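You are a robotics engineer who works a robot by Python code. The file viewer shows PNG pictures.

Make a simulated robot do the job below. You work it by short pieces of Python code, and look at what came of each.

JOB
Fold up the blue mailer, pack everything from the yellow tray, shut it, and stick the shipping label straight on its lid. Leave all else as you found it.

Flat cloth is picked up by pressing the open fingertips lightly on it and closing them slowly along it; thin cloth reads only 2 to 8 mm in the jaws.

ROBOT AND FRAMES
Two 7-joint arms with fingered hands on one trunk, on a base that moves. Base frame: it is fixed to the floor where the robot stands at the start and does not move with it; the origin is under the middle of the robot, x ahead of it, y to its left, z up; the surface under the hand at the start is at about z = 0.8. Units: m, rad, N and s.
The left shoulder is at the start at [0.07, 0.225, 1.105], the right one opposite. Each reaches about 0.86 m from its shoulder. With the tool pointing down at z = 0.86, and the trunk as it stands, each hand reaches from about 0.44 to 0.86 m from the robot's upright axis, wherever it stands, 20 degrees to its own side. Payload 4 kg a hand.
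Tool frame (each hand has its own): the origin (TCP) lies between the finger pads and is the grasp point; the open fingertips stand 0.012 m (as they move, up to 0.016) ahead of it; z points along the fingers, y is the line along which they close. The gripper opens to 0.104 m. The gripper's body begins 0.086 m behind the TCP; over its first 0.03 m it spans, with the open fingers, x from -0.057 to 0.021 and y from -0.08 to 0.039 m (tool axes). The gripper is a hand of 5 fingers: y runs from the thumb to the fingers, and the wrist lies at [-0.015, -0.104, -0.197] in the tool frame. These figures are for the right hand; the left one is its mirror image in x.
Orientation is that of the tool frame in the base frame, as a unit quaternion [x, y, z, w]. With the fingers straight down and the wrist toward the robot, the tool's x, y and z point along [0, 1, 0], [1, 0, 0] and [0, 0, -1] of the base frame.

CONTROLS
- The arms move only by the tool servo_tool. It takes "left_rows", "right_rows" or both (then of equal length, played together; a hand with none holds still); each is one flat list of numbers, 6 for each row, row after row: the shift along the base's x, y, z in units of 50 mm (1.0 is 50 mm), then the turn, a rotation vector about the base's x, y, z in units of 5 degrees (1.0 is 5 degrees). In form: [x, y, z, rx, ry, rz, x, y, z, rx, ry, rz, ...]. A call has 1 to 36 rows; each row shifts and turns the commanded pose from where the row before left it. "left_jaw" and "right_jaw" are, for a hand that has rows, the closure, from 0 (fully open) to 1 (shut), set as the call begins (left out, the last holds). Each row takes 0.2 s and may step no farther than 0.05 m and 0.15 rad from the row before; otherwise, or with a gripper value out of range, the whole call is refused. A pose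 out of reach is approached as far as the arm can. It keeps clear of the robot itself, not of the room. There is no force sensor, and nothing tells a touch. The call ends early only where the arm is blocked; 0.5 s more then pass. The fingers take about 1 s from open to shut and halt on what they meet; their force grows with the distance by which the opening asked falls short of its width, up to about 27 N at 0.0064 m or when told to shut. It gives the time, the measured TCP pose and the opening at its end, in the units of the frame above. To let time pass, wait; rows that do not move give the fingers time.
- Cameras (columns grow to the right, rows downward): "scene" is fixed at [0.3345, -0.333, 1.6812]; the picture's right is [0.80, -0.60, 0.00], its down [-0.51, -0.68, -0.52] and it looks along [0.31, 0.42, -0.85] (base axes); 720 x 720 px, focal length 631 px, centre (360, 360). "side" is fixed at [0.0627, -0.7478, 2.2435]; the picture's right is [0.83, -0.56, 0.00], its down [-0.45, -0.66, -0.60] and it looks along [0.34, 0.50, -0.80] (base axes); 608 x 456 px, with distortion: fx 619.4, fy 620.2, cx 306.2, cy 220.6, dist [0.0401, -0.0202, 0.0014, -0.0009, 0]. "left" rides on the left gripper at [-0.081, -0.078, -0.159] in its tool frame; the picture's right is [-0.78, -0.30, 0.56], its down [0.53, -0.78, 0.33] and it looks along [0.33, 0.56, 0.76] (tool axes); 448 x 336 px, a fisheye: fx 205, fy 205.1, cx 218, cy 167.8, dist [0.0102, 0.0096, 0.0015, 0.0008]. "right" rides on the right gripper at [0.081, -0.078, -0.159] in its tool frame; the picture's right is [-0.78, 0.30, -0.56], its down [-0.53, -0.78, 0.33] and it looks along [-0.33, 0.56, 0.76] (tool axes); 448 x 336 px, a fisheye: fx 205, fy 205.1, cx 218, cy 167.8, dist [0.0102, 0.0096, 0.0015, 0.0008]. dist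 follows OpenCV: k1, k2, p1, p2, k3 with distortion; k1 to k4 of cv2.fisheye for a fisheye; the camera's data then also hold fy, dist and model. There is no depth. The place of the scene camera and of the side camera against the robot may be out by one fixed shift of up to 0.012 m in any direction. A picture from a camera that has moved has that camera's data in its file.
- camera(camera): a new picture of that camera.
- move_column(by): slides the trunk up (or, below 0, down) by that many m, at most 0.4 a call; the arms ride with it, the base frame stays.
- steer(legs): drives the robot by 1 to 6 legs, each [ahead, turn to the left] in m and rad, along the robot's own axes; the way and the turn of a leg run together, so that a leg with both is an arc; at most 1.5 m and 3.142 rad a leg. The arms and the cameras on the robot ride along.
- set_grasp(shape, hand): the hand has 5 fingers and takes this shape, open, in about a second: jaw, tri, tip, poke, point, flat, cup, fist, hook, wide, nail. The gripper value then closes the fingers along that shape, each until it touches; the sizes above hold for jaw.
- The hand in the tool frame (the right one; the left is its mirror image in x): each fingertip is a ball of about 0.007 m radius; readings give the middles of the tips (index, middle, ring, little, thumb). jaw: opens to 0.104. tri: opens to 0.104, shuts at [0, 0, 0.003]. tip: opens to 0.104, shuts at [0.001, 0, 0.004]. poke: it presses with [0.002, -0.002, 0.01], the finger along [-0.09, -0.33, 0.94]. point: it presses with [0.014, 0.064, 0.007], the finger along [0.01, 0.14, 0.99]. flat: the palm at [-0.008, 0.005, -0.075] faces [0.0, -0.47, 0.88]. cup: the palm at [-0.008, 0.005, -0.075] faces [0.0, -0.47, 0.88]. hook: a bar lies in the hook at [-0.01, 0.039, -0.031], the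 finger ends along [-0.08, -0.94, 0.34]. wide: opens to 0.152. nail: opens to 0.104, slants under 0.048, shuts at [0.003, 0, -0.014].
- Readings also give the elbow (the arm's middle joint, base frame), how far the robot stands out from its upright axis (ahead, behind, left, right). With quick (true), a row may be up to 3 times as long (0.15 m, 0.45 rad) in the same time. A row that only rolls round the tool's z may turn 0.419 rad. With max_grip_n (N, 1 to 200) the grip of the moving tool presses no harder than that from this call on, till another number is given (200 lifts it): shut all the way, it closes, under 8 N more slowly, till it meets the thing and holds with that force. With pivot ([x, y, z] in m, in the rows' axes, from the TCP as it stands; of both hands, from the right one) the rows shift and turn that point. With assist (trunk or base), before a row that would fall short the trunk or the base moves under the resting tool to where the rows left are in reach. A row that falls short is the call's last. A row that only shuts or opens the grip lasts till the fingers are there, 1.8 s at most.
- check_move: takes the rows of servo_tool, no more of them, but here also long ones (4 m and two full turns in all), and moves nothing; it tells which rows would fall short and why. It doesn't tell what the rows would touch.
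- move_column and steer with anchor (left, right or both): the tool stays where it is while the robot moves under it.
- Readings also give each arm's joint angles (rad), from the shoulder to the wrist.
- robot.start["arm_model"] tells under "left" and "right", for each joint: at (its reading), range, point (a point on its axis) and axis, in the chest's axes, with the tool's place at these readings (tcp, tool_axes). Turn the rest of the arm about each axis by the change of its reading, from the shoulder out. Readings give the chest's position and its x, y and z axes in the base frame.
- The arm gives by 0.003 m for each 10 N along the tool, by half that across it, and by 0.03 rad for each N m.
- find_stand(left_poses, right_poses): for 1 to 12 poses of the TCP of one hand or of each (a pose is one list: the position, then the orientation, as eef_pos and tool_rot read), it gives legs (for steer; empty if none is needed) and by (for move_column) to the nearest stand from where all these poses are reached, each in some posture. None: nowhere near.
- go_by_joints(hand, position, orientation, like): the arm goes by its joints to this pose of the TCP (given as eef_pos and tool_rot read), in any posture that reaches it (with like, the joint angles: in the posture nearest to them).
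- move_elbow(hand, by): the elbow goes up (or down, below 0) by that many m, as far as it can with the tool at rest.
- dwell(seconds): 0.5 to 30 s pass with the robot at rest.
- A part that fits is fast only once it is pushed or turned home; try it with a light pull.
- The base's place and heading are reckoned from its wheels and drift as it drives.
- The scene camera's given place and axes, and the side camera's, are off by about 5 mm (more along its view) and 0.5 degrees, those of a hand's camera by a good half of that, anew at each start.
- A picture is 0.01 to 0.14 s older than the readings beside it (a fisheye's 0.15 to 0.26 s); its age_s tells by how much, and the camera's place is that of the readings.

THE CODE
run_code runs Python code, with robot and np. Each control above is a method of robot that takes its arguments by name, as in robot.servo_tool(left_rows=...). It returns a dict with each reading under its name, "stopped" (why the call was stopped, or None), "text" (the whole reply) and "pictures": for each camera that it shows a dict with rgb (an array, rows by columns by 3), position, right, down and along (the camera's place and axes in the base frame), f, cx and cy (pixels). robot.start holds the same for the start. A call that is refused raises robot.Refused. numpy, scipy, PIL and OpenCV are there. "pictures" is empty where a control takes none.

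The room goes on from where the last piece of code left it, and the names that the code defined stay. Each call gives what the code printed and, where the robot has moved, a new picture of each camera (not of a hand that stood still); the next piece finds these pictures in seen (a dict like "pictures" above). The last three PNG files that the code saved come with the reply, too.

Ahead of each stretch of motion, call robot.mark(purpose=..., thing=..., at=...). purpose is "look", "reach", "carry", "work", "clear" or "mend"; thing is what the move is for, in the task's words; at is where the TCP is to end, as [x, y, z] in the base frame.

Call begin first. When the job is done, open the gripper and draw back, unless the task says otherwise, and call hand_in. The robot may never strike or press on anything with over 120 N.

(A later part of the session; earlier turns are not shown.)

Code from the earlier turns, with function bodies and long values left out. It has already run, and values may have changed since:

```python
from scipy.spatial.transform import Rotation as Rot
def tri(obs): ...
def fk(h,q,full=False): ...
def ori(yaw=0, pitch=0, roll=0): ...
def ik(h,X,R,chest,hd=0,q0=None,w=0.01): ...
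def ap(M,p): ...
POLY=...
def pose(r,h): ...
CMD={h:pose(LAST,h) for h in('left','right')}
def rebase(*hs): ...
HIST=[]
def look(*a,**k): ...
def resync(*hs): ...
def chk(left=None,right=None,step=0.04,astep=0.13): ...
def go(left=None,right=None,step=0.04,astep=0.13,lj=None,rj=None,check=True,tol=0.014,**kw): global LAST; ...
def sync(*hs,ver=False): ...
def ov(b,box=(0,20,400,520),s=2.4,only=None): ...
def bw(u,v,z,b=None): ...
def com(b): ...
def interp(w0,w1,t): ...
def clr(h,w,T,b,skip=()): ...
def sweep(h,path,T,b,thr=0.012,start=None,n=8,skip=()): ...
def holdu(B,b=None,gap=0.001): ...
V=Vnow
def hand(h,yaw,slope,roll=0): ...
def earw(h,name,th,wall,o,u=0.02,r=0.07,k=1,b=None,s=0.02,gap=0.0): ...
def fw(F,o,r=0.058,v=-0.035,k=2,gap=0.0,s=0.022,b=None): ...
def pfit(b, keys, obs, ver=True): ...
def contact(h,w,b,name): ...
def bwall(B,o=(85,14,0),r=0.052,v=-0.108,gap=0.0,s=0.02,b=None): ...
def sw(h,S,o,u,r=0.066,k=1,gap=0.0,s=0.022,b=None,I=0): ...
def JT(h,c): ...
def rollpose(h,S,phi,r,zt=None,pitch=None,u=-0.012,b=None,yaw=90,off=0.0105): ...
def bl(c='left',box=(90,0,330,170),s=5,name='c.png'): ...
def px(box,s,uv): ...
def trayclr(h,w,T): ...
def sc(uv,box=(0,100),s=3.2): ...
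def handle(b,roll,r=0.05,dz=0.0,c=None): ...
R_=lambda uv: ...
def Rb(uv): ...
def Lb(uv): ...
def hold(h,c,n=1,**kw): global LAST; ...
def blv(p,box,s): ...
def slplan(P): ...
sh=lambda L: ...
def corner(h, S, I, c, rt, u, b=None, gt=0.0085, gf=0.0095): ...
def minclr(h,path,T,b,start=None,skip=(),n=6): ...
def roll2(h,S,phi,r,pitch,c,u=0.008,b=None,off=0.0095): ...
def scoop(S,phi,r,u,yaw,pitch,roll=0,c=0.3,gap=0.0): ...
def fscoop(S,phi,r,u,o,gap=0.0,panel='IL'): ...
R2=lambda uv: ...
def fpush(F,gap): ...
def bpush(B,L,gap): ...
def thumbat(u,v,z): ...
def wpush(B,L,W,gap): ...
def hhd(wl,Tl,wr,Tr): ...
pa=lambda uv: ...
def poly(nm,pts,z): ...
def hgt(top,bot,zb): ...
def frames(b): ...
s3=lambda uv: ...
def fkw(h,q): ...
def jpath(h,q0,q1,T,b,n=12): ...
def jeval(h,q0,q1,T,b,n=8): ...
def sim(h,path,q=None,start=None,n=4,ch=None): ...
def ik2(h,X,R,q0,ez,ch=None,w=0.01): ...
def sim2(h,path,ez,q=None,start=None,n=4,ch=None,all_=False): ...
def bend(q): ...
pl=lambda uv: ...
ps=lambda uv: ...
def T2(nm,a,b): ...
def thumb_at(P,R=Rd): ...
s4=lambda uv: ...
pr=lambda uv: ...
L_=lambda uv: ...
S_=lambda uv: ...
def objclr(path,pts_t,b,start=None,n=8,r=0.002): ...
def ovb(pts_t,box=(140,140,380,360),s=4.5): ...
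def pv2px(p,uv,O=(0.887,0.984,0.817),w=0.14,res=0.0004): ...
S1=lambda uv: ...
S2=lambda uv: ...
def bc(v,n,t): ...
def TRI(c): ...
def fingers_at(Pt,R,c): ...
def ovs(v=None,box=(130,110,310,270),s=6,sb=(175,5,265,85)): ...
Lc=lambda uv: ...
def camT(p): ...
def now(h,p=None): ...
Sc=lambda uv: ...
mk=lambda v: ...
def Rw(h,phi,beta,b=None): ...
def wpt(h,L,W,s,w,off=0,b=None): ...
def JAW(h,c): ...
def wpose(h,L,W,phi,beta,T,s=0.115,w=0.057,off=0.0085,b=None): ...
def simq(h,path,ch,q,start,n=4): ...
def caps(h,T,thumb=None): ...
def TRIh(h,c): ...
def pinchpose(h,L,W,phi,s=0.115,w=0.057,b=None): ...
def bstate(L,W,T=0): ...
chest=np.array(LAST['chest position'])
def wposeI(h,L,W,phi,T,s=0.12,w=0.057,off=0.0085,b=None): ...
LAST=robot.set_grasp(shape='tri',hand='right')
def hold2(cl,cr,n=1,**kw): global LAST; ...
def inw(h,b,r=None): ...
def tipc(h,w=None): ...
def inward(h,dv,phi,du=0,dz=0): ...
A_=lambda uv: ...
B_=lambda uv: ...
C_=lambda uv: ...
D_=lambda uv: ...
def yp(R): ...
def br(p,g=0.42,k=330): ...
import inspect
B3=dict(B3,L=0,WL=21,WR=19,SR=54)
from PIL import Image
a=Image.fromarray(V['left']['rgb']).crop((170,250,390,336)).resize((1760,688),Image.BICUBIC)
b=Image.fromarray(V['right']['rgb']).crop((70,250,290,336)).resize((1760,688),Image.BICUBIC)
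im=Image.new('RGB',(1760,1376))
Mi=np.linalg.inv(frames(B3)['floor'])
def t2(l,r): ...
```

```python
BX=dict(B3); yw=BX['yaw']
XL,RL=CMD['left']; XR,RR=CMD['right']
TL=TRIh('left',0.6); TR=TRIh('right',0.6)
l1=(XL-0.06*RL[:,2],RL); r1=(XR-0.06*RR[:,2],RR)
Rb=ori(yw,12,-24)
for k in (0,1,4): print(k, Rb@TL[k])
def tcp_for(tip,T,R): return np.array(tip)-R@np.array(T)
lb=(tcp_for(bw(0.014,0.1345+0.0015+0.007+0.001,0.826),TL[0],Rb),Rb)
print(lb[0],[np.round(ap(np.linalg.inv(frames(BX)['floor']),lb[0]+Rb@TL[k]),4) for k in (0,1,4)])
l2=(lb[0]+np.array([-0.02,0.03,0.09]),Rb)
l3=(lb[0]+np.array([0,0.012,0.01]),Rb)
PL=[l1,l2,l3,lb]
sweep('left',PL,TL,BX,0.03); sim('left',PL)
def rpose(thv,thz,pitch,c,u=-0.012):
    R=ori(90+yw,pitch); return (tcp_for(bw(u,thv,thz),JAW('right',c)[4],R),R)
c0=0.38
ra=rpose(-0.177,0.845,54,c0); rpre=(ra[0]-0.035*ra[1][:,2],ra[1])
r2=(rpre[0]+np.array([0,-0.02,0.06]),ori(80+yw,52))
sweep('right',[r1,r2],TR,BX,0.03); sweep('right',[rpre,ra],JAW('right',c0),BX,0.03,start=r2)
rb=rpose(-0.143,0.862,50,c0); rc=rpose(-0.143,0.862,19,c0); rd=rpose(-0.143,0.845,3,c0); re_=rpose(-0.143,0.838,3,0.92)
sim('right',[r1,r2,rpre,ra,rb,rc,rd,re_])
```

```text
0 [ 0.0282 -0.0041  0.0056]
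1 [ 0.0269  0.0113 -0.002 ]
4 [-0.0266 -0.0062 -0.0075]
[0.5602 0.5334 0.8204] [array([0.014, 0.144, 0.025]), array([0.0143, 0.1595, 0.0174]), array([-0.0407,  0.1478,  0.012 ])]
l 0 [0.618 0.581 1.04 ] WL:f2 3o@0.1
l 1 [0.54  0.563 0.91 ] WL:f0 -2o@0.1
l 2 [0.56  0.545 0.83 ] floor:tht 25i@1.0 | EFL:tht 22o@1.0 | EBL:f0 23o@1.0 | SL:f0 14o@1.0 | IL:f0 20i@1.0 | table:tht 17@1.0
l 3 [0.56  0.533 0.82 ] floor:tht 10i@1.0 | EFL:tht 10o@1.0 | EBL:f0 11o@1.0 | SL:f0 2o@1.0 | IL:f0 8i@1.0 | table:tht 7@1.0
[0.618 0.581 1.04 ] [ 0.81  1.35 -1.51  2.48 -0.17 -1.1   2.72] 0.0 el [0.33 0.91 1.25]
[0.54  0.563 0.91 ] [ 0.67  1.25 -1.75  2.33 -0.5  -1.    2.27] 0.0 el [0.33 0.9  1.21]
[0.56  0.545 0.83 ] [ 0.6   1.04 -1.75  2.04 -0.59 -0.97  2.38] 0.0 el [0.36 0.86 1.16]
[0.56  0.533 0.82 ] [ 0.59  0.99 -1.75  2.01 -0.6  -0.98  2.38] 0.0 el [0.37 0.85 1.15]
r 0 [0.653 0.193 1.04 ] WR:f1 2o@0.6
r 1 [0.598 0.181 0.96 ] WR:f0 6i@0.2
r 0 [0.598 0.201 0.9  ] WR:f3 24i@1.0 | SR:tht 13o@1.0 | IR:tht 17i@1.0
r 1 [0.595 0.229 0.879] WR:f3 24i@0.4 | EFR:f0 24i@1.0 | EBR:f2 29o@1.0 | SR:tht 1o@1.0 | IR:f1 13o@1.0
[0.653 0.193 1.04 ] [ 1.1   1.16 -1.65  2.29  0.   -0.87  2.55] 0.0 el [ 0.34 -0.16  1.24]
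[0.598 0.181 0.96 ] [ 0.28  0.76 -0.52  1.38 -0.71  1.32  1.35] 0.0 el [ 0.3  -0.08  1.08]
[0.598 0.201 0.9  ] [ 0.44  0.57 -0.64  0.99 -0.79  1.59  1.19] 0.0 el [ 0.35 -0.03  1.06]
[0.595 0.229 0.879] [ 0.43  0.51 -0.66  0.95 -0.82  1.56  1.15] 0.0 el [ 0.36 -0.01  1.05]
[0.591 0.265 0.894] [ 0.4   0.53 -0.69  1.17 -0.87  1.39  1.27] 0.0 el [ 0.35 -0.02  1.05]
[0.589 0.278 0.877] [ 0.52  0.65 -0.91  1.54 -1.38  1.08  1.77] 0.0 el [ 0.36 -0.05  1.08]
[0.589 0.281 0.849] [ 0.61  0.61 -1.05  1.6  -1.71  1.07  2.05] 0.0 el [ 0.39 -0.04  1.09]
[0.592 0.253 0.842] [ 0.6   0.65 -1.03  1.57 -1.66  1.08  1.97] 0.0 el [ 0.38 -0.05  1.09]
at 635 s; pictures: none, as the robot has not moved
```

```python
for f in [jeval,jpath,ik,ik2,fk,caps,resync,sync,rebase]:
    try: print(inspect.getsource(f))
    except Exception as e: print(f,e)
am=robot.start['arm_model']['right']
print(am if not isinstance(am,dict) else {k:(v if k!='joints' else [j['range'] for j in v]) for k,v in am.items()})
for i,(r,v) in enumerate(HIST):
    X=r['right_eef_pos']; R=pose(r,'right')[1]
    if abs(yp(R)[0]-95)<15 and X[2]<0.93: print(i,r['time_s'],X,np.round(yp(R),0),r['right_finger_gap'],r['right_joint angles'],r['right_elbow'],r['chest position'])
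```

```text
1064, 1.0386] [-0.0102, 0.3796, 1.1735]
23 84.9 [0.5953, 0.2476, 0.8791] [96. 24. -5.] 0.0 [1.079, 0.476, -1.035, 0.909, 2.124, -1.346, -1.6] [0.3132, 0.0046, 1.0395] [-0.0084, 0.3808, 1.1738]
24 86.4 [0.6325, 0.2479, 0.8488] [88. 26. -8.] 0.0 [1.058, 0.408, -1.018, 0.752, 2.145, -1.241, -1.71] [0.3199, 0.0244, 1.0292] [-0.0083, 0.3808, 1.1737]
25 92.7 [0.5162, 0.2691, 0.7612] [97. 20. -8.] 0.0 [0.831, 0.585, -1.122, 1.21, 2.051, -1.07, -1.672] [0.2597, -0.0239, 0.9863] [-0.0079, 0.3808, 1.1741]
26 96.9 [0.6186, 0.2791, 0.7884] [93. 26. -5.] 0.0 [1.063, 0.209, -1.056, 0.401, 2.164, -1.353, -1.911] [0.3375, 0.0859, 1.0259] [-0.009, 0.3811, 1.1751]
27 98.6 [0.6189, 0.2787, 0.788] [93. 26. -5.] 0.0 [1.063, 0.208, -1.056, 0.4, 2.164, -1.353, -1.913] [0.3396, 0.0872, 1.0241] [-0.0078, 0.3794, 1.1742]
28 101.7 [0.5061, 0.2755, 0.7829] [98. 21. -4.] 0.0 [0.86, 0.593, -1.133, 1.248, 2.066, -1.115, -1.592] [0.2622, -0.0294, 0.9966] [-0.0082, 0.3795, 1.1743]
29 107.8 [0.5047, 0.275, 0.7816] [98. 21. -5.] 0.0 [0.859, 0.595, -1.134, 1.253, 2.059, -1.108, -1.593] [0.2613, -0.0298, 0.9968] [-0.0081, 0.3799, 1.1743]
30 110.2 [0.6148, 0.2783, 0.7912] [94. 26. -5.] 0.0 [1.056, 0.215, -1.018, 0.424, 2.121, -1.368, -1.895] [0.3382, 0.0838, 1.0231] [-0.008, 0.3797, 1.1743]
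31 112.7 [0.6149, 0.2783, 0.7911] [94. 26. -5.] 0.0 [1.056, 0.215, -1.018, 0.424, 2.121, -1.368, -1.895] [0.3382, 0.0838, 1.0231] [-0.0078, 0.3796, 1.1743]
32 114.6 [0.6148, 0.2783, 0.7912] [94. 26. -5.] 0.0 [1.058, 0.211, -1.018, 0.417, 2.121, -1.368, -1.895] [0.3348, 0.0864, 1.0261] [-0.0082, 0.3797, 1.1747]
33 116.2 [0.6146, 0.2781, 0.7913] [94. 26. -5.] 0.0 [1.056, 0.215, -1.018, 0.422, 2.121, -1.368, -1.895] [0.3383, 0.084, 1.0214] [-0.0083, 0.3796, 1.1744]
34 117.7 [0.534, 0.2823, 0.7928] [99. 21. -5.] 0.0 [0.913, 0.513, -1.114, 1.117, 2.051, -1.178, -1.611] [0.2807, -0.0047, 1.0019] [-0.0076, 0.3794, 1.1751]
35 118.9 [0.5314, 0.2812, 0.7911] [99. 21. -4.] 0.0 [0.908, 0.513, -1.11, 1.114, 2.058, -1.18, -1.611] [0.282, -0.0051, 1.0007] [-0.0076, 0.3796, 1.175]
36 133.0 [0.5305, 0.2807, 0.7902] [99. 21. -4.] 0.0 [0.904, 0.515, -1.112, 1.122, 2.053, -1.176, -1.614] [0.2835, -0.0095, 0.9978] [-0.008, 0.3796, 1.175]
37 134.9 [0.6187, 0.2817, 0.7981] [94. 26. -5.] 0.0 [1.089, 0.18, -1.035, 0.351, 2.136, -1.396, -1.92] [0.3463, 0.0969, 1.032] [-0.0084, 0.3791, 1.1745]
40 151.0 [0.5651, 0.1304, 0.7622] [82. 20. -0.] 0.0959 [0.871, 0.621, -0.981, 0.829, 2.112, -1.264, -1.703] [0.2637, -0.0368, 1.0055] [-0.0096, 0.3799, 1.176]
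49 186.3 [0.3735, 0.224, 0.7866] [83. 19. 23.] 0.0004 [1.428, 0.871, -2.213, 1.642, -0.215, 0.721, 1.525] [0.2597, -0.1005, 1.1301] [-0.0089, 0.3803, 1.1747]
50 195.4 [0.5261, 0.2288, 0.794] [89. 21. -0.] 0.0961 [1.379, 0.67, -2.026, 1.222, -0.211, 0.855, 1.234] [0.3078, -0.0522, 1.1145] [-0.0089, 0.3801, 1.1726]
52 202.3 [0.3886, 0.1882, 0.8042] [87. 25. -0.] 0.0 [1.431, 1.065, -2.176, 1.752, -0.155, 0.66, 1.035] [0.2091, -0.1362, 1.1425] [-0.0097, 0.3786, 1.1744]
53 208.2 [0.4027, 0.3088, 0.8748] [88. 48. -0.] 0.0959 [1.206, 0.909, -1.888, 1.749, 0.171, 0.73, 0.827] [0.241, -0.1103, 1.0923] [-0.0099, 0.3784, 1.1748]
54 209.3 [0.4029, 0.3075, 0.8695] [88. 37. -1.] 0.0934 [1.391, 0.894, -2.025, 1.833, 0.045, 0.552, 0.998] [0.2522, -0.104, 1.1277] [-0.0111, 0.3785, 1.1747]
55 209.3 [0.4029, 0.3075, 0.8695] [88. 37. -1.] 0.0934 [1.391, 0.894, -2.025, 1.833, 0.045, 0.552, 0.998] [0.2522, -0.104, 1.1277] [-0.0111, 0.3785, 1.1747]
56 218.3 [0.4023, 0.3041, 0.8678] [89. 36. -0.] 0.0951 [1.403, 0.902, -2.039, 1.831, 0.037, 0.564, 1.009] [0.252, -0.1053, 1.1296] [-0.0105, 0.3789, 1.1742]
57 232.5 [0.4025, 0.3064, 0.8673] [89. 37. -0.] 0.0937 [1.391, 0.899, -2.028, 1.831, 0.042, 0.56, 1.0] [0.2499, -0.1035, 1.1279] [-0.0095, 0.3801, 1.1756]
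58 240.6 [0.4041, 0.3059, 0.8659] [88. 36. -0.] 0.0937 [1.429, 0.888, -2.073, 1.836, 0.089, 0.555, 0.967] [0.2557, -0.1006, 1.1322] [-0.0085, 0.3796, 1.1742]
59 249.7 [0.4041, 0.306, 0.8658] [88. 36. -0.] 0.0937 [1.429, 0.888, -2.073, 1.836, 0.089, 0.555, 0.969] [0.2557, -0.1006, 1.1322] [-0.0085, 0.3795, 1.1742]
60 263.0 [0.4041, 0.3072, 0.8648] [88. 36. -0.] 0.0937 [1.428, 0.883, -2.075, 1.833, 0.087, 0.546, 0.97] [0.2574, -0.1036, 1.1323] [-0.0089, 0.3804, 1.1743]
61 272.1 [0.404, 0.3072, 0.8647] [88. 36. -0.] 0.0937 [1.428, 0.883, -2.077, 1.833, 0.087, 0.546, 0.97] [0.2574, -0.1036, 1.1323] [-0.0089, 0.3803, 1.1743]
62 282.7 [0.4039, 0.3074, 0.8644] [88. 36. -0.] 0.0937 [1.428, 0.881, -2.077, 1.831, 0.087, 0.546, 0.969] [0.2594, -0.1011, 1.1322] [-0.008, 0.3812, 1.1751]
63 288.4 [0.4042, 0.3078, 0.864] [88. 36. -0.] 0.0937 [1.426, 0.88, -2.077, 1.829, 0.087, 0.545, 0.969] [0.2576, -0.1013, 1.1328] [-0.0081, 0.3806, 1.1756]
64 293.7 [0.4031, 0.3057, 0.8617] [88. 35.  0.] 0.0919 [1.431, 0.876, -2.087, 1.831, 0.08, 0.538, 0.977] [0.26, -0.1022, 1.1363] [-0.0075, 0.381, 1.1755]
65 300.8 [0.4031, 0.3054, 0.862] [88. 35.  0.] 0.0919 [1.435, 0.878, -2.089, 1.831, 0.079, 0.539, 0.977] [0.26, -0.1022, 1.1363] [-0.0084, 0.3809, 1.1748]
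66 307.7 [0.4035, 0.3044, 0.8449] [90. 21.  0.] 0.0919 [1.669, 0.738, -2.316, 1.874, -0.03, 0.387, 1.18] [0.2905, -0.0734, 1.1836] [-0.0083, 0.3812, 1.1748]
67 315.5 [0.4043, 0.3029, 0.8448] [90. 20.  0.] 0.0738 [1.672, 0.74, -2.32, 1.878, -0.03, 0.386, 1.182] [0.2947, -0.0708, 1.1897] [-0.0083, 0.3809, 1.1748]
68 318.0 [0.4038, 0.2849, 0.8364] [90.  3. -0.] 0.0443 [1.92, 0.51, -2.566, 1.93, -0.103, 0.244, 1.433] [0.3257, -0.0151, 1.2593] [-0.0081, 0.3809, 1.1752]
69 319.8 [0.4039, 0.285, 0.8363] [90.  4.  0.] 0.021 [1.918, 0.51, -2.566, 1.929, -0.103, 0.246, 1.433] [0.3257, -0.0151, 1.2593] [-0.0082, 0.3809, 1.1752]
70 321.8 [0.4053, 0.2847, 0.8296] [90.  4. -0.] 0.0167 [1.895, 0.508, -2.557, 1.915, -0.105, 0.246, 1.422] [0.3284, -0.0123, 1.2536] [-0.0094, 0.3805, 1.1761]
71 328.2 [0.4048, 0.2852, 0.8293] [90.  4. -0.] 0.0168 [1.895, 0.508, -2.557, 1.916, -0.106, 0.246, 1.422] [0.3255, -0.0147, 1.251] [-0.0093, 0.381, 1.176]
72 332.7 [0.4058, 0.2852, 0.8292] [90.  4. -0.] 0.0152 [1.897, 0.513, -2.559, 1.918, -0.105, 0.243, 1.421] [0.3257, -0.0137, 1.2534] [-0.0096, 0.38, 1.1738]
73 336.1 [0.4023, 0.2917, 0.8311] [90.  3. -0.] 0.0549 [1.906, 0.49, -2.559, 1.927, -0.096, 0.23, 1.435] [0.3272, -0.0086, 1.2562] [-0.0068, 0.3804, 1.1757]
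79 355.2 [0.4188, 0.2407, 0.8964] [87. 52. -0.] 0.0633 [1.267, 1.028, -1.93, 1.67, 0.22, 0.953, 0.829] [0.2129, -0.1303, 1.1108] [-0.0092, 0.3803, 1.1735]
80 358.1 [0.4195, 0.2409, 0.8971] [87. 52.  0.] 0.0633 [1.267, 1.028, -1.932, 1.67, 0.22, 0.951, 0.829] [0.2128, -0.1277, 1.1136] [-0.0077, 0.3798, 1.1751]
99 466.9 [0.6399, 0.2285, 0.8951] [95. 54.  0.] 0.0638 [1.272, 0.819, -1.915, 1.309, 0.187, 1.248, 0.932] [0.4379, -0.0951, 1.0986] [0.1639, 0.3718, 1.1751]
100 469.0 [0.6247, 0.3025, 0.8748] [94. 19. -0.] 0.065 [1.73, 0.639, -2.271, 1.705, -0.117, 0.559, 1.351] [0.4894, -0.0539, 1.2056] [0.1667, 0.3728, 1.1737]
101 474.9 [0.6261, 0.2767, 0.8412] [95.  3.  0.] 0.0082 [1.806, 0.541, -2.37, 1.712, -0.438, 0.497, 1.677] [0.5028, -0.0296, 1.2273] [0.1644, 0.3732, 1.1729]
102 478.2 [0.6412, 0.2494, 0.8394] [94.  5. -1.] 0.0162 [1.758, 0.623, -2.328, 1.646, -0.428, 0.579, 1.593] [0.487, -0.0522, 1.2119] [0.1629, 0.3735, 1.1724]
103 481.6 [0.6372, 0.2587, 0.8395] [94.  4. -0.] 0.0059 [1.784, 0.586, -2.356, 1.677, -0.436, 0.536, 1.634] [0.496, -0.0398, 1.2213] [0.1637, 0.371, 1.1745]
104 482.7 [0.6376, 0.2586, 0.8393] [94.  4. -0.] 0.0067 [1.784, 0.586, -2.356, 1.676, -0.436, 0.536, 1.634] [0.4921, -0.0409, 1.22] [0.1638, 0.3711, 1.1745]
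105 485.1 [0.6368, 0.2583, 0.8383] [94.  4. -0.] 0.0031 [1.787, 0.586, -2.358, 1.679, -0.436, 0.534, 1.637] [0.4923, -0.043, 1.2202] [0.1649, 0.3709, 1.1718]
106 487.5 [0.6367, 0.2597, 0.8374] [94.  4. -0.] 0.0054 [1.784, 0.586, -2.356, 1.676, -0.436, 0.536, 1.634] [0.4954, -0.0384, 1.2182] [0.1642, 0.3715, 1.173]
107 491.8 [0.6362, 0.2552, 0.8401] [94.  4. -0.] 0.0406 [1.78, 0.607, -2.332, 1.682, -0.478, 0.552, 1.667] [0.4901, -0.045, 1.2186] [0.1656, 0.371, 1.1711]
at 635 s; pictures: none, as the robot has not moved
```

```python
am=robot.start['arm_model']['right']; print(str(am)[:1200])
for i in range(99,118):
    r=HIST[i][0]; print(i,r['time_s'],*[(r[h+'_eef_pos'],np.round(yp(pose(r,h)[1]),0).tolist(),r[h+'_finger_gap']) for h in('left','right')])
```

```text
{'at': [1.44601, 0.66898, -0.95225, 2.33734, 1.17496, -2.0101, 1.39138], 'range': [[-1.15192, 2.96706], [-0.40143, 2.56563], [-2.56563, 2.56563], [0.03491, 2.51327], [-2.86234, 2.86234], [-2.00713, 2.00713], [-3.00197, 3.00197]], 'point': [[0.0698, -0.1551, 0.0001], [0.0698, -0.2251, 0.0001], [0.1469, -0.2865, -0.0096], [0.3382, -0.4169, -0.0219], [0.3447, -0.3287, 0.0272], [0.318, -0.141, 0.1193], [0.3511, -0.1409, 0.0754]], 'axis': [[0.0, -1.0, -0.0001], [-0.1243, 0.0001, -0.9923], [0.7784, -0.6201, -0.0975], [-0.2556, -0.455, 0.853], [-0.1269, 0.8905, 0.4369], [0.7857, -0.1786, 0.5922], [0.6019, 0.0001, -0.7986]], 'slides': [False, False, False, False, False, False, False], 'tcp': [0.4224, -0.1259, -0.0779], 'tool_axes': [[0.0, 1.0, 0.0001], [1.0, 0.0, 0.0001], [0.0001, 0.0001, -1.0]]}
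99 466.9 ([0.6029, 0.5398, 0.8401], [-92.0, 3.0, 0.0], 0.0023) ([0.6399, 0.2285, 0.8951], [95.0, 54.0, 0.0], 0.0638)
100 469.0 ([0.6054, 0.5393, 0.8411], [-92.0, 3.0, 0.0], 0.0024) ([0.6247, 0.3025, 0.8748], [94.0, 19.0, -0.0], 0.065)
101 474.9 ([0.6037, 0.5371, 0.8419], [-92.0, 4.0, 0.0], 0.003) ([0.6261, 0.2767, 0.8412], [95.0, 3.0, 0.0], 0.0082)
102 478.2 ([0.5595, 0.4128, 0.9382], [-100.0, 7.0, 4.0], 0.0594) ([0.6412, 0.2494, 0.8394], [94.0, 5.0, -1.0], 0.0162)
103 481.6 ([0.5875, 0.5054, 0.8639], [-85.0, 5.0, 1.0], 0.0355) ([0.6372, 0.2587, 0.8395], [94.0, 4.0, -0.0], 0.0059)
104 482.7 ([0.5842, 0.5112, 0.9254], [-88.0, 6.0, 1.0], 0.0359) ([0.6376, 0.2586, 0.8393], [94.0, 4.0, -0.0], 0.0067)
105 485.1 ([0.5777, 0.251, 0.9094], [-104.0, 13.0, 12.0], 0.0) ([0.6368, 0.2583, 0.8383], [94.0, 4.0, -0.0], 0.0031)
106 487.5 ([0.5742, 0.2508, 0.8972], [-104.0, 14.0, 12.0], 0.0) ([0.6367, 0.2597, 0.8374], [94.0, 4.0, -0.0], 0.0054)
107 491.8 ([0.574, 0.2556, 0.9109], [-104.0, 13.0, 12.0], 0.0) ([0.6362, 0.2552, 0.8401], [94.0, 4.0, -0.0], 0.0406)
108 506.4 ([0.5628, 0.2797, 0.9228], [-102.0, 27.0, 7.0], 0.0) ([0.6097, 0.1301, 0.9505], [90.0, 39.0, 0.0], 0.0406)
109 518.1 ([0.6164, 0.8602, 0.9001], [3.0, -0.0, 0.0], 0.0) ([0.6092, 0.1303, 0.9503], [90.0, 39.0, 0.0], 0.0406)
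110 524.0 ([0.6166, 0.8599, 0.9], [3.0, -0.0, 0.0], 0.1461) ([0.6094, 0.1303, 0.9502], [90.0, 39.0, 0.0], 0.0406)
111 525.2 ([0.6283, 0.8706, 0.8161], [3.0, -0.0, 0.0], 0.1518) ([0.6096, 0.1305, 0.9502], [90.0, 39.0, 0.0], 0.0406)
112 527.5 ([0.6281, 0.8679, 0.8054], [3.0, 0.0, -0.0], 0.1412) ([0.6085, 0.13, 0.9506], [90.0, 39.0, 0.0], 0.0406)
113 528.8 ([0.6307, 0.868, 0.8081], [3.0, 1.0, 0.0], 0.1367) ([0.6082, 0.1296, 0.9506], [90.0, 39.0, -0.0], 0.0406)
114 530.6 ([0.6296, 0.8689, 0.8212], [3.0, -0.0, 0.0], 0.1171) ([0.6087, 0.1304, 0.9508], [90.0, 39.0, 0.0], 0.0406)
115 532.0 ([0.6273, 0.8707, 0.8284], [3.0, -0.0, 0.0], 0.137) ([0.6088, 0.1304, 0.9506], [90.0, 39.0, 0.0], 0.0406)
116 534.5 ([0.6535, 0.8754, 0.8191], [4.0, 6.0, -0.0], 0.1393) ([0.6088, 0.1304, 0.9506], [90.0, 39.0, 0.0], 0.0406)
117 536.3 ([0.62, 0.8689, 0.8072], [4.0, -0.0, 0.0], 0.1464) ([0.6089, 0.1305, 0.9506], [90.0, 39.0, 0.0], 0.0406)
at 635 s; pictures: none, as the robot has not moved
```

```python
qr1=sim('right',[r1])
ra=rpose(-0.181,0.8505,46,c0); rpre=(ra[0]-0.03*ra[1][:,2]+np.array([0,-0.008,0.005]),ra[1])
rb=rpose(-0.1435,0.864,22,c0); rd=rpose(-0.1435,0.848,5,c0); re_=rpose(-0.1435,0.838,3,0.92)
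for ez in (1.12,1.16,1.2,1.24):
    q,e1,e2,el=ik2('right',*rpre,[1.2,0.8,-1.9,1.3,0.1,1.25,0.95],ez); print(ez,np.round(q,2),round(e1*1e3,1),np.round(el,2),jeval('right',qr1,q,TR,BX,16))
q,e1,e2,el=ik2('right',*rpre,[1.2,0.8,-1.9,1.3,0.1,1.25,0.95],1.2)
jpath('right',qr1,q,TR,BX)
sim('right',[ra,rb,rd,re_],q=q,start=rpre)
```

```text
[0.653 0.193 1.04 ] [ 1.1   1.16 -1.65  2.29  0.   -0.87  2.55] 0.0 el [ 0.34 -0.16  1.24]
1.12 [ 0.69  0.79 -1.22  1.17 -0.45  1.31  1.08] 0.0 [ 0.38 -0.08  1.13] (-14, np.float64(0.218), np.float64(1.04), np.float64(0.683))
1.16 [ 0.91  0.81 -1.63  1.17 -0.16  1.26  0.91] 0.0 [ 0.41 -0.09  1.16] (-13, np.float64(0.195), np.float64(1.04), np.float64(0.667))
1.2 [ 1.14  0.77 -2.05  1.17  0.15  1.26  0.73] 0.0 [ 0.44 -0.08  1.2 ] (-14, np.float64(0.198), np.float64(1.04), np.float64(0.654))
1.24 [ 1.34  0.64 -2.49  1.17  0.51  1.32  0.53] 0.0 [ 0.48 -0.06  1.23] (-10, np.float64(0.253), np.float64(1.04), np.float64(0.653))
0.0 [0.653 0.193 1.04 ] z [ 0.39  0.66 -0.64] y [ 0.86 -0.51  0.  ] WR f0 13 tray 523
0.08 [0.654 0.209 1.014] z [ 0.27  0.67 -0.69] y [ 0.94 -0.35  0.03] WR f1 -5 tray 502
0.17 [0.652 0.222 0.99 ] z [ 0.17  0.67 -0.72] y [ 0.98 -0.17  0.07] WR f1 -7 tray 487
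0.25 [0.648 0.231 0.969] z [ 0.08  0.66 -0.75] y [0.99 0.01 0.11] WR f0 -9 tray 473
0.33 [0.642 0.237 0.951] z [ 0.    0.64 -0.77] y [0.97 0.18 0.16] WR f0 -8 tray 457
0.42 [0.636 0.241 0.935] z [-0.05  0.62 -0.78] y [0.91 0.35 0.21] WR palm -11 tray 446
0.5 [0.63  0.241 0.922] z [-0.09  0.61 -0.79] y [0.82 0.49 0.28] WR palm -12 tray 439
0.58 [0.623 0.239 0.912] z [-0.11  0.6  -0.79] y [0.71 0.61 0.36] WR palm -9 tray 437
0.67 [0.617 0.235 0.905] z [-0.12  0.6  -0.79] y [0.57 0.7  0.44] WR palm -2 tray 438
0.75 [0.611 0.229 0.901] z [-0.12  0.61 -0.78] y [0.42 0.75 0.52] WR palm 0 tray 443
0.83 [0.606 0.221 0.9  ] z [-0.11  0.63 -0.77] y [0.26 0.76 0.59] IR tht -1 tray 451
0.92 [0.601 0.211 0.902] z [-0.09  0.67 -0.74] y [0.09 0.74 0.66] IR tht 4 tray 462
1.0 [0.597 0.2   0.907] z [-0.08  0.72 -0.69] y [-0.07  0.69  0.72] IR tht 15 tray 474
[0.595 0.229 0.881] [ 1.08  0.69 -2.04  1.12  0.17  1.22  0.7 ] 0.0 el [ 0.45 -0.06  1.18]
[0.59  0.277 0.881] [ 1.39  0.65 -2.26  1.52  0.01  0.62  0.93] 0.0 el [ 0.48 -0.05  1.25]
[0.589 0.28  0.854] [ 1.55  0.45 -2.48  1.6  -0.04  0.35  1.13] 0.0 el [ 0.52 -0.    1.29]
[0.592 0.253 0.842] [ 1.54  0.47 -2.52  1.57 -0.05  0.37  1.11] 0.0 el [ 0.52 -0.01  1.29]
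at 635 s; pictures: none, as the robot has not moved
```

```python
res=[]
for dx,dy,dz in [(-0.03,-0.02,0),(-0.05,-0.03,-0.01),(-0.06,-0.04,-0.02),(-0.04,-0.05,-0.02),(-0.07,-0.02,-0.02)]:
    w=(r1[0]+np.array([dx,dy,dz]),RR); qa=simq('right',[r1,w],chest,LAST['right_joint angles'],CMD['right'])[-1][0]
    for off in [(0,0,0),(-0.01,-0.02,0.015),(-0.02,-0.03,0.03)]:
        e=(rpre[0]+np.array(off),rpre[1]); qb=ik2('right',*e,[1.2,0.8,-1.9,1.3,0.1,1.25,0.95],1.19)[0]
        print((dx,dy,dz),off,np.round(qa,2),jeval('right',qa,qb,JAW('right',0.3),BX,14))
w=(r1[0]+np.array([-0.06,-0.04,-0.02]),RR); sweep('right',[r1,(r1[0]+np.array([-0.015,-0.025,0]),RR),w],TR,BX,0.03)
r1b=(XR-0.07*RR[:,2]+0.006*RR[:,1],RR); sweep('right',[r1b,w],TR,BX,0.03)
print(inw('left',BX),inw('right',BX))
```

```text
(-0.03, -0.02, 0) (0, 0, 0) [ 1.06  1.28 -1.67  2.37 -0.07 -0.83  2.58] (-10, np.float64(0.177), np.float64(1.04), np.float64(0.627))
(-0.03, -0.02, 0) (-0.01, -0.02, 0.015) [ 1.06  1.28 -1.67  2.37 -0.07 -0.83  2.58] (-9, np.float64(0.171), np.float64(1.04), np.float64(0.63))
(-0.03, -0.02, 0) (-0.02, -0.03, 0.03) [ 1.06  1.28 -1.67  2.37 -0.07 -0.83  2.58] (-9, np.float64(0.166), np.float64(1.04), np.float64(0.632))
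(-0.05, -0.03, -0.01) (0, 0, 0) [ 1.01  1.34 -1.69  2.39 -0.17 -0.81  2.63] (4, np.float64(0.167), np.float64(1.03), np.float64(0.606))
(-0.05, -0.03, -0.01) (-0.01, -0.02, 0.015) [ 1.01  1.34 -1.69  2.39 -0.17 -0.81  2.63] (1, np.float64(0.155), np.float64(1.03), np.float64(0.608))
(-0.05, -0.03, -0.01) (-0.02, -0.03, 0.03) [ 1.01  1.34 -1.69  2.39 -0.17 -0.81  2.63] (1, np.float64(0.148), np.float64(1.03), np.float64(0.61))
(-0.06, -0.04, -0.02) (0, 0, 0) [ 0.97  1.37 -1.7   2.39 -0.25 -0.77  2.68] (6, np.float64(0.168), np.float64(1.02), np.float64(0.597))
(-0.06, -0.04, -0.02) (-0.01, -0.02, 0.015) [ 0.97  1.37 -1.7   2.39 -0.25 -0.77  2.68] (15, np.float64(0.147), np.float64(1.02), np.float64(0.596))
(-0.06, -0.04, -0.02) (-0.02, -0.03, 0.03) [ 0.97  1.37 -1.7   2.39 -0.25 -0.77  2.68] (15, np.float64(0.136), np.float64(1.02), np.float64(0.598))
(-0.04, -0.05, -0.02) (0, 0, 0) [ 1.    1.36 -1.68  2.33 -0.19 -0.72  2.65] (7, np.float64(0.158), np.float64(1.02), np.float64(0.614))
(-0.04, -0.05, -0.02) (-0.01, -0.02, 0.015) [ 1.    1.36 -1.68  2.33 -0.19 -0.72  2.65] (5, np.float64(0.143), np.float64(1.02), np.float64(0.615))
(-0.04, -0.05, -0.02) (-0.02, -0.03, 0.03) [ 1.    1.36 -1.68  2.33 -0.19 -0.72  2.65] (6, np.float64(0.136), np.float64(1.02), np.float64(0.616))
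(-0.07, -0.02, -0.02) (0, 0, 0) [ 0.95  1.32 -1.71  2.43 -0.27 -0.87  2.67] (-5, np.float64(0.18), np.float64(1.02), np.float64(0.597))
(-0.07, -0.02, -0.02) (-0.01, -0.02, 0.015) [ 0.95  1.32 -1.71  2.43 -0.27 -0.87  2.67] (12, np.float64(0.161), np.float64(1.02), np.float64(0.588))
(-0.07, -0.02, -0.02) (-0.02, -0.03, 0.03) [ 0.95  1.32 -1.71  2.43 -0.27 -0.87  2.67] (15, np.float64(0.149), np.float64(1.02), np.float64(0.59))
r 0 [0.653 0.193 1.04 ] WR:f1 2o@0.6
r 1 [0.638 0.168 1.04 ] WR:f0 15o@0.1
r 2 [0.593 0.153 1.02 ] 
r 0 [0.654 0.184 1.046] WR:f1 5o@0.5
r 1 [0.593 0.153 1.02 ] WR:f0 25o@0.1
[[ 0.1202  0.0331 -0.0251]
 [ 0.1073  0.0445 -0.0243]
 [ 0.1151  0.0258  0.0303]] [[ 0.121  -0.0425 -0.0212]
 [ 0.1076 -0.0539 -0.0201]
 [ 0.1154 -0.0323  0.0338]]
at 635 s; pictures: none, as the robot has not moved
```

```python
l1b=(XL-0.068*RL[:,2]+0.006*RL[:,1],RL)
Rm=interp(l1b,lb,0.45)[1]
l2=(np.array([0.57,0.60,0.975]),Rm)
l3=(lb[0]+np.array([-0.002,0.014,0.025]),Rb)
PL=[l1b,l2,l3]
sweep('left',PL+[lb],TL,BX,0.02); sim('left',PL+[lb])
wR=(r1[0]+np.array([-0.06,-0.04,-0.02]),RR)
ok=chk(left=PL,right=[r1b,wR],step=0.035)
print(ok)
```

```text
l 0 [0.619 0.589 1.045] WL:f2 4o@0.1
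l 1 [0.57  0.6   0.975] WL:f0 11o@0.2
l 2 [0.558 0.547 0.845] SL:f0 17o@1.0
l 3 [0.56  0.533 0.82 ] floor:tht 10i@1.0 | EFL:tht 10o@1.0 | EBL:f0 11o@1.0 | SL:f0 2o@1.0 | IL:f0 8i@1.0 | table:tht 7@1.0
[0.619 0.589 1.045] [ 0.82  1.39 -1.5   2.48 -0.16 -1.07  2.72] 0.0 el [0.32 0.91 1.26]
[0.57  0.6   0.975] [ 0.69  1.43 -1.63  2.41 -0.45 -0.95  2.61] 0.0 el [0.3  0.92 1.26]
[0.558 0.547 0.845] [ 0.62  1.07 -1.75  2.1  -0.57 -0.98  2.36] 0.0 el [0.36 0.87 1.17]
[0.56  0.533 0.82 ] [ 0.6   0.99 -1.76  2.01 -0.6  -0.99  2.38] 0.0 el [0.37 0.85 1.15]
11 rows: every row is in reach
True
at 635 s; pictures: scene, side
```

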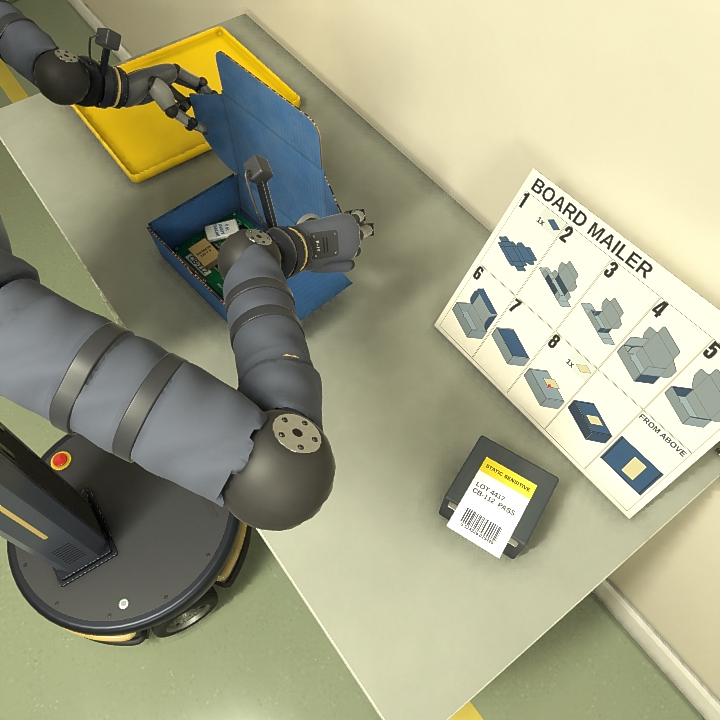

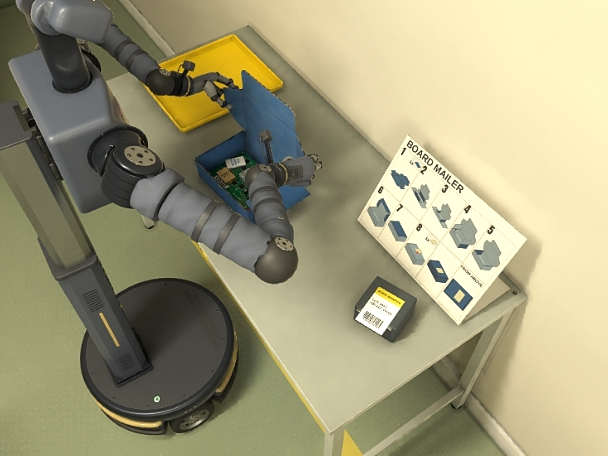

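```python
e=(rpre[0]+np.array([-0.01,-0.02,0.015]),rpre[1])
robot.mark(purpose='mend',thing='right side wall of the blue mailer',at=[float(x) for x in e[0]])
go(left=PL,right=[r1b,wR],step=0.035,check=False)
qa=np.array(LAST['right_joint angles']); qb=ik2('right',*e,[1.2,0.8,-1.9,1.3,0.1,1.25,0.95],1.19)[0]
print(np.round(qb,2),jeval('right',qa,qb,TR,BX,14))
look(BX); ov(BX,(120,20,420,360),3.2)
```

```text
left t 638.8 pos [0.557  0.5486 0.8446] err mm [-1.2  1.2 -0.8] deg [-0.1  0.3  0. ] gap 0.0417 q [0.632, 1.079, -1.765, 2.1, -0.569, -0.977, 2.367] el [0.3599, 0.8668, 1.1677]
right t 638.8 pos [0.5923 0.1535 1.0184] err mm [-0.9  0.3 -1.4] deg [0.4 0.6 1. ] gap 0.0426 q [0.941, 1.37, -1.663, 2.377, -0.218, -0.742, 2.651] el [0.2761, -0.1808, 1.2583]
[ 1.03  0.88 -1.81  1.23 -0.04  1.26  0.85] (21, np.float64(0.143), np.float64(1.019), np.float64(0.597))
at 639 s; pictures: scene, right, left, side, c.png, a.png, b.png
```

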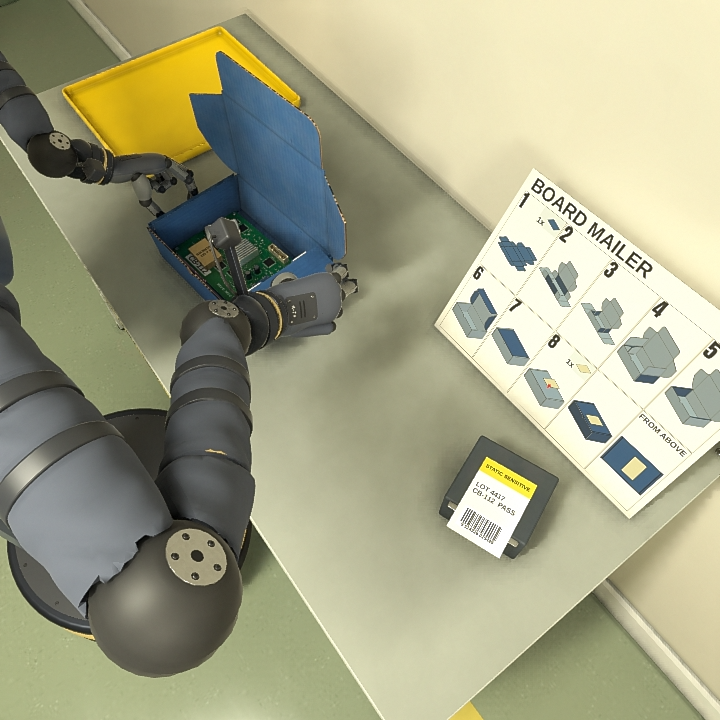

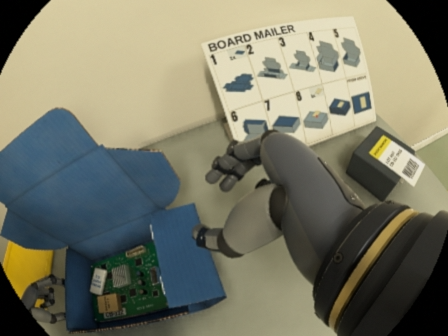

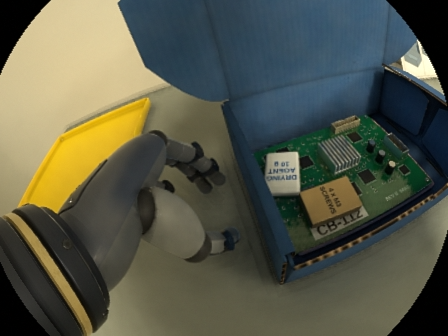

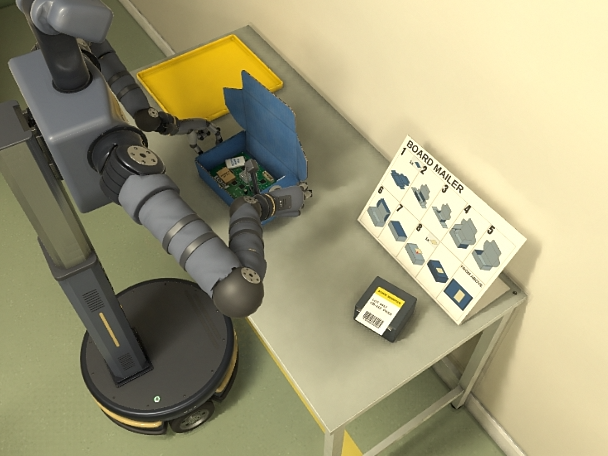

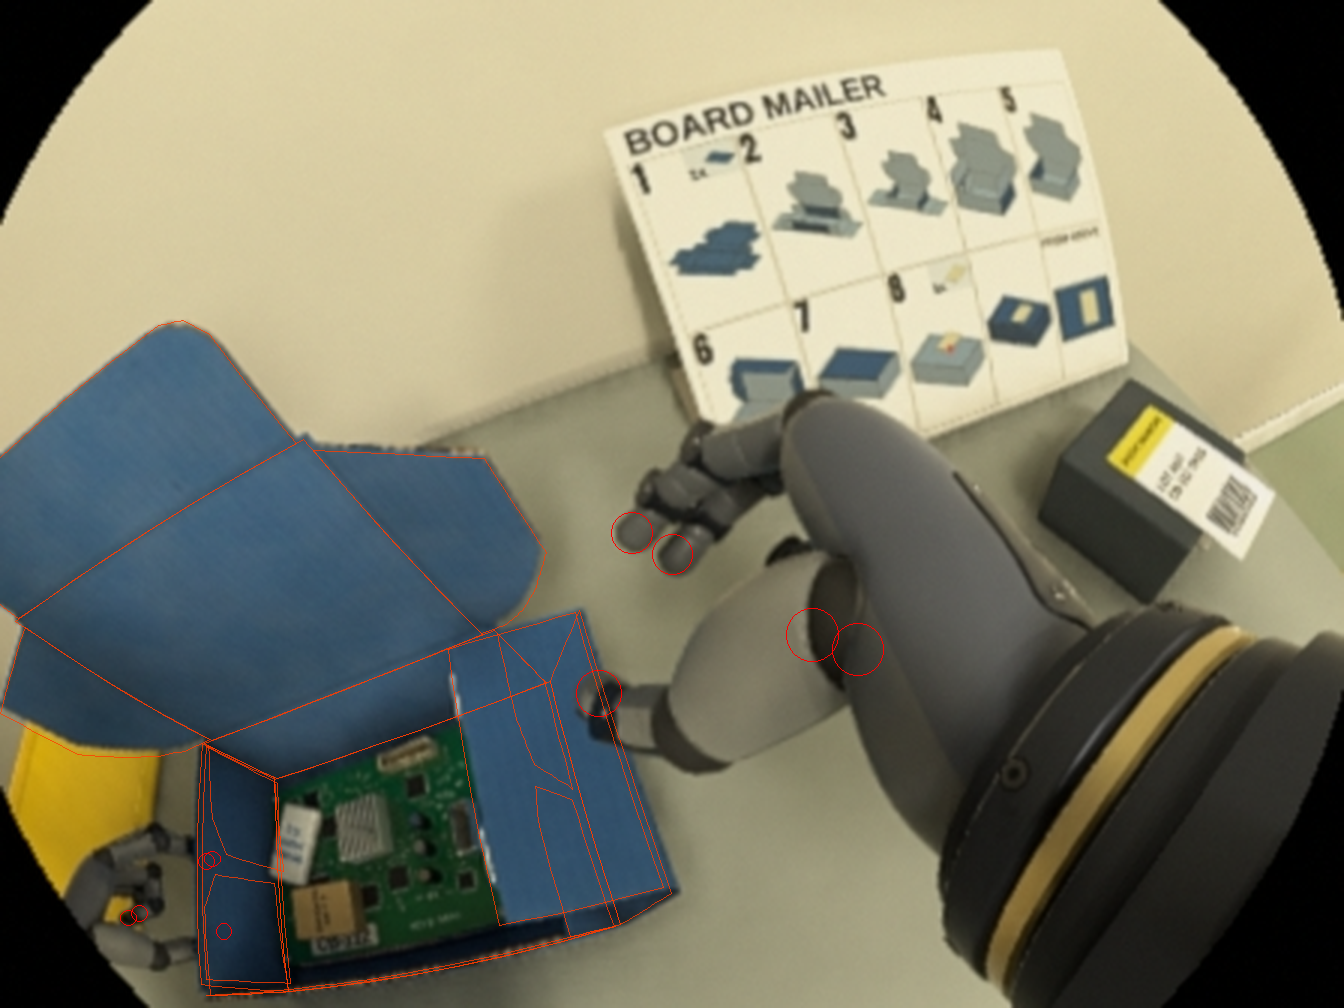

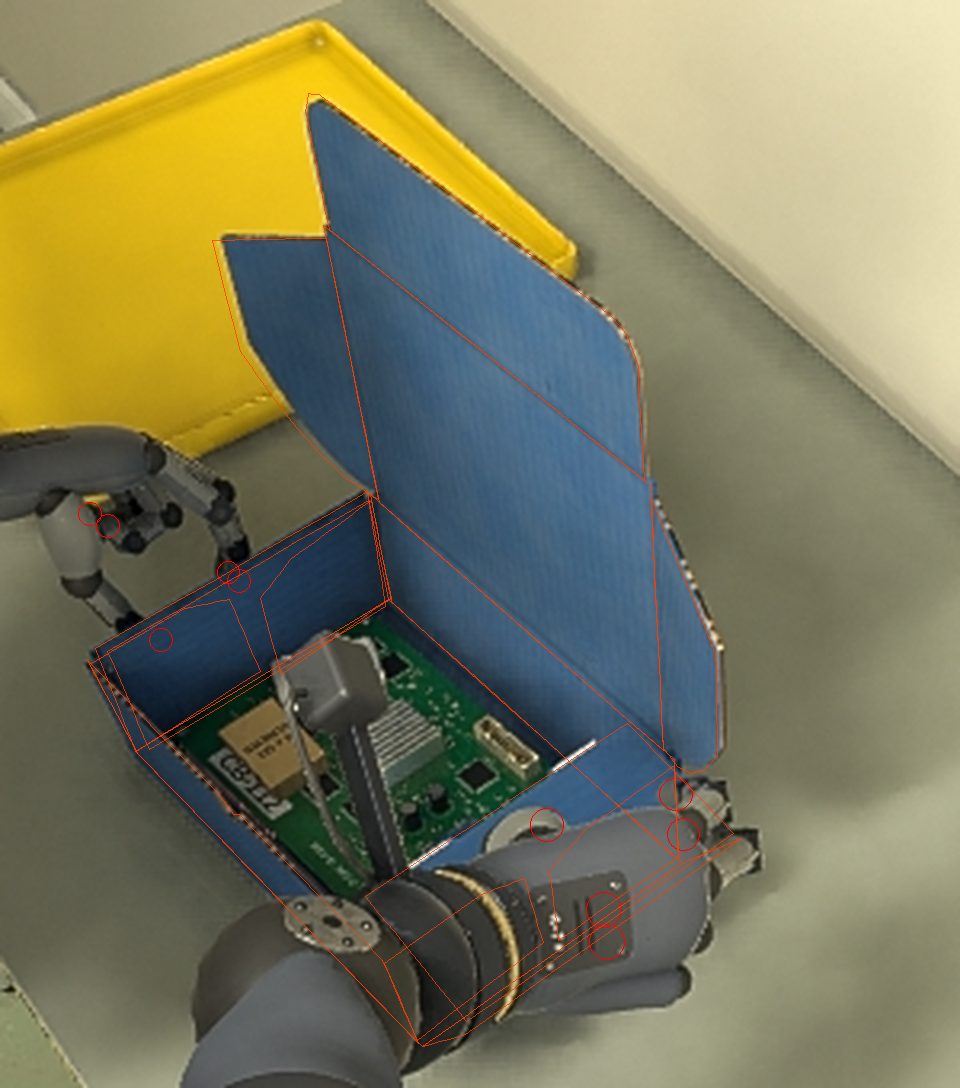

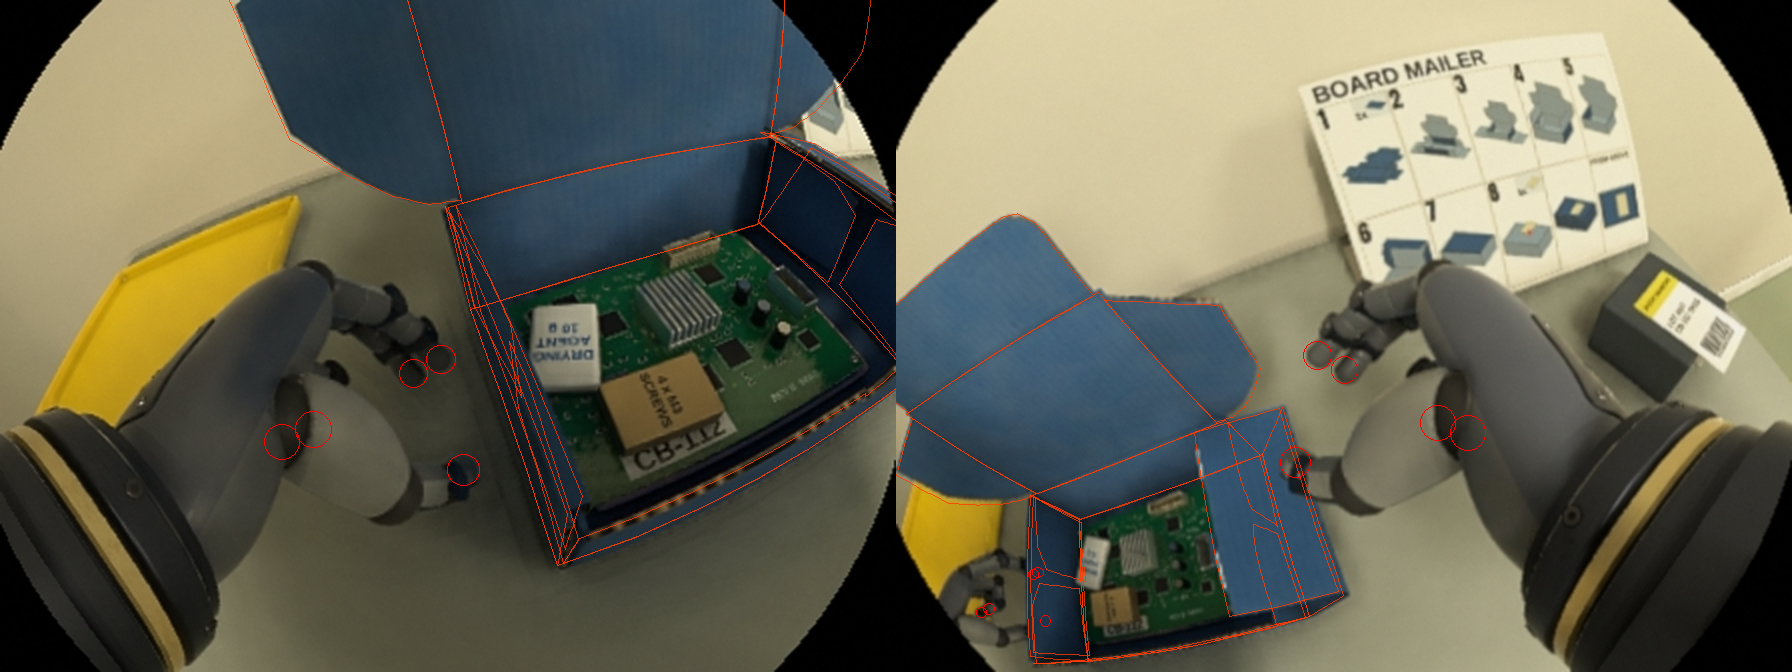

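```python
IDX_LABEL1=len(HIST)-1
LAST=robot.go_by_joints(hand='right',position=[float(x) for x in e[0]],orientation=[float(x) for x in Rot.from_matrix(e[1]).as_quat()],like=[float(x) for x in qb])
print(LAST['stopped'],LAST['right_eef_pos'],LAST['right_joint angles'],LAST['time_s'])
LAST=robot.set_grasp(shape='jaw',hand='right'); print(LAST['stopped'],LAST['time_s'])
resync('right'); print(CMD['right'][0],yp(CMD['right'][1]))
sweep('right',[rpre,ra],JAW('right',c0),BX,0.02)
rp2=(ra[0]+np.array([0,-0.008,0.0]),ra[1])
go(left=[lb],right=[rp2],step=0.02,rj=c0,max_grip_n=12)
look(BX); ov(BX,(120,100,420,400),3.2)
```

```text
None [0.5893, 0.1794, 0.9216] [1.014, 0.878, -1.766, 1.234, -0.073, 1.264, 0.874] 642.1
None 643.0
[0.5869 0.1813 0.9248] [96. 46. -0.]
r 0 [0.597 0.2   0.907] SR:tht 19o@1.0
r 1 [0.595 0.229 0.881] WR:palm 19i@0.9 | SR:tht 1o@1.0 | IR:tht 10i@0.6
3 rows: every row is in reach
left t 645.6 pos [0.5607 0.5318 0.819 ] err mm [ 0.5 -1.6 -1.4] deg [-0.1  0.3  0.2] gap 0.0417 q [0.6, 0.993, -1.752, 2.016, -0.581, -0.986, 2.377] el [0.3676, 0.8506, 1.1471]
right t 645.6 pos [0.5946 0.2213 0.8778] err mm [-0.1 -0.2 -3.3] deg [-0.   0.1  0.1] gap 0.0635 q [0.937, 0.728, -1.751, 1.103, -0.066, 1.232, 0.827] el [0.4194, -0.0708, 1.1527]
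at 646 s; pictures: scene, right, left, side, c.png, a.png, b.png
```

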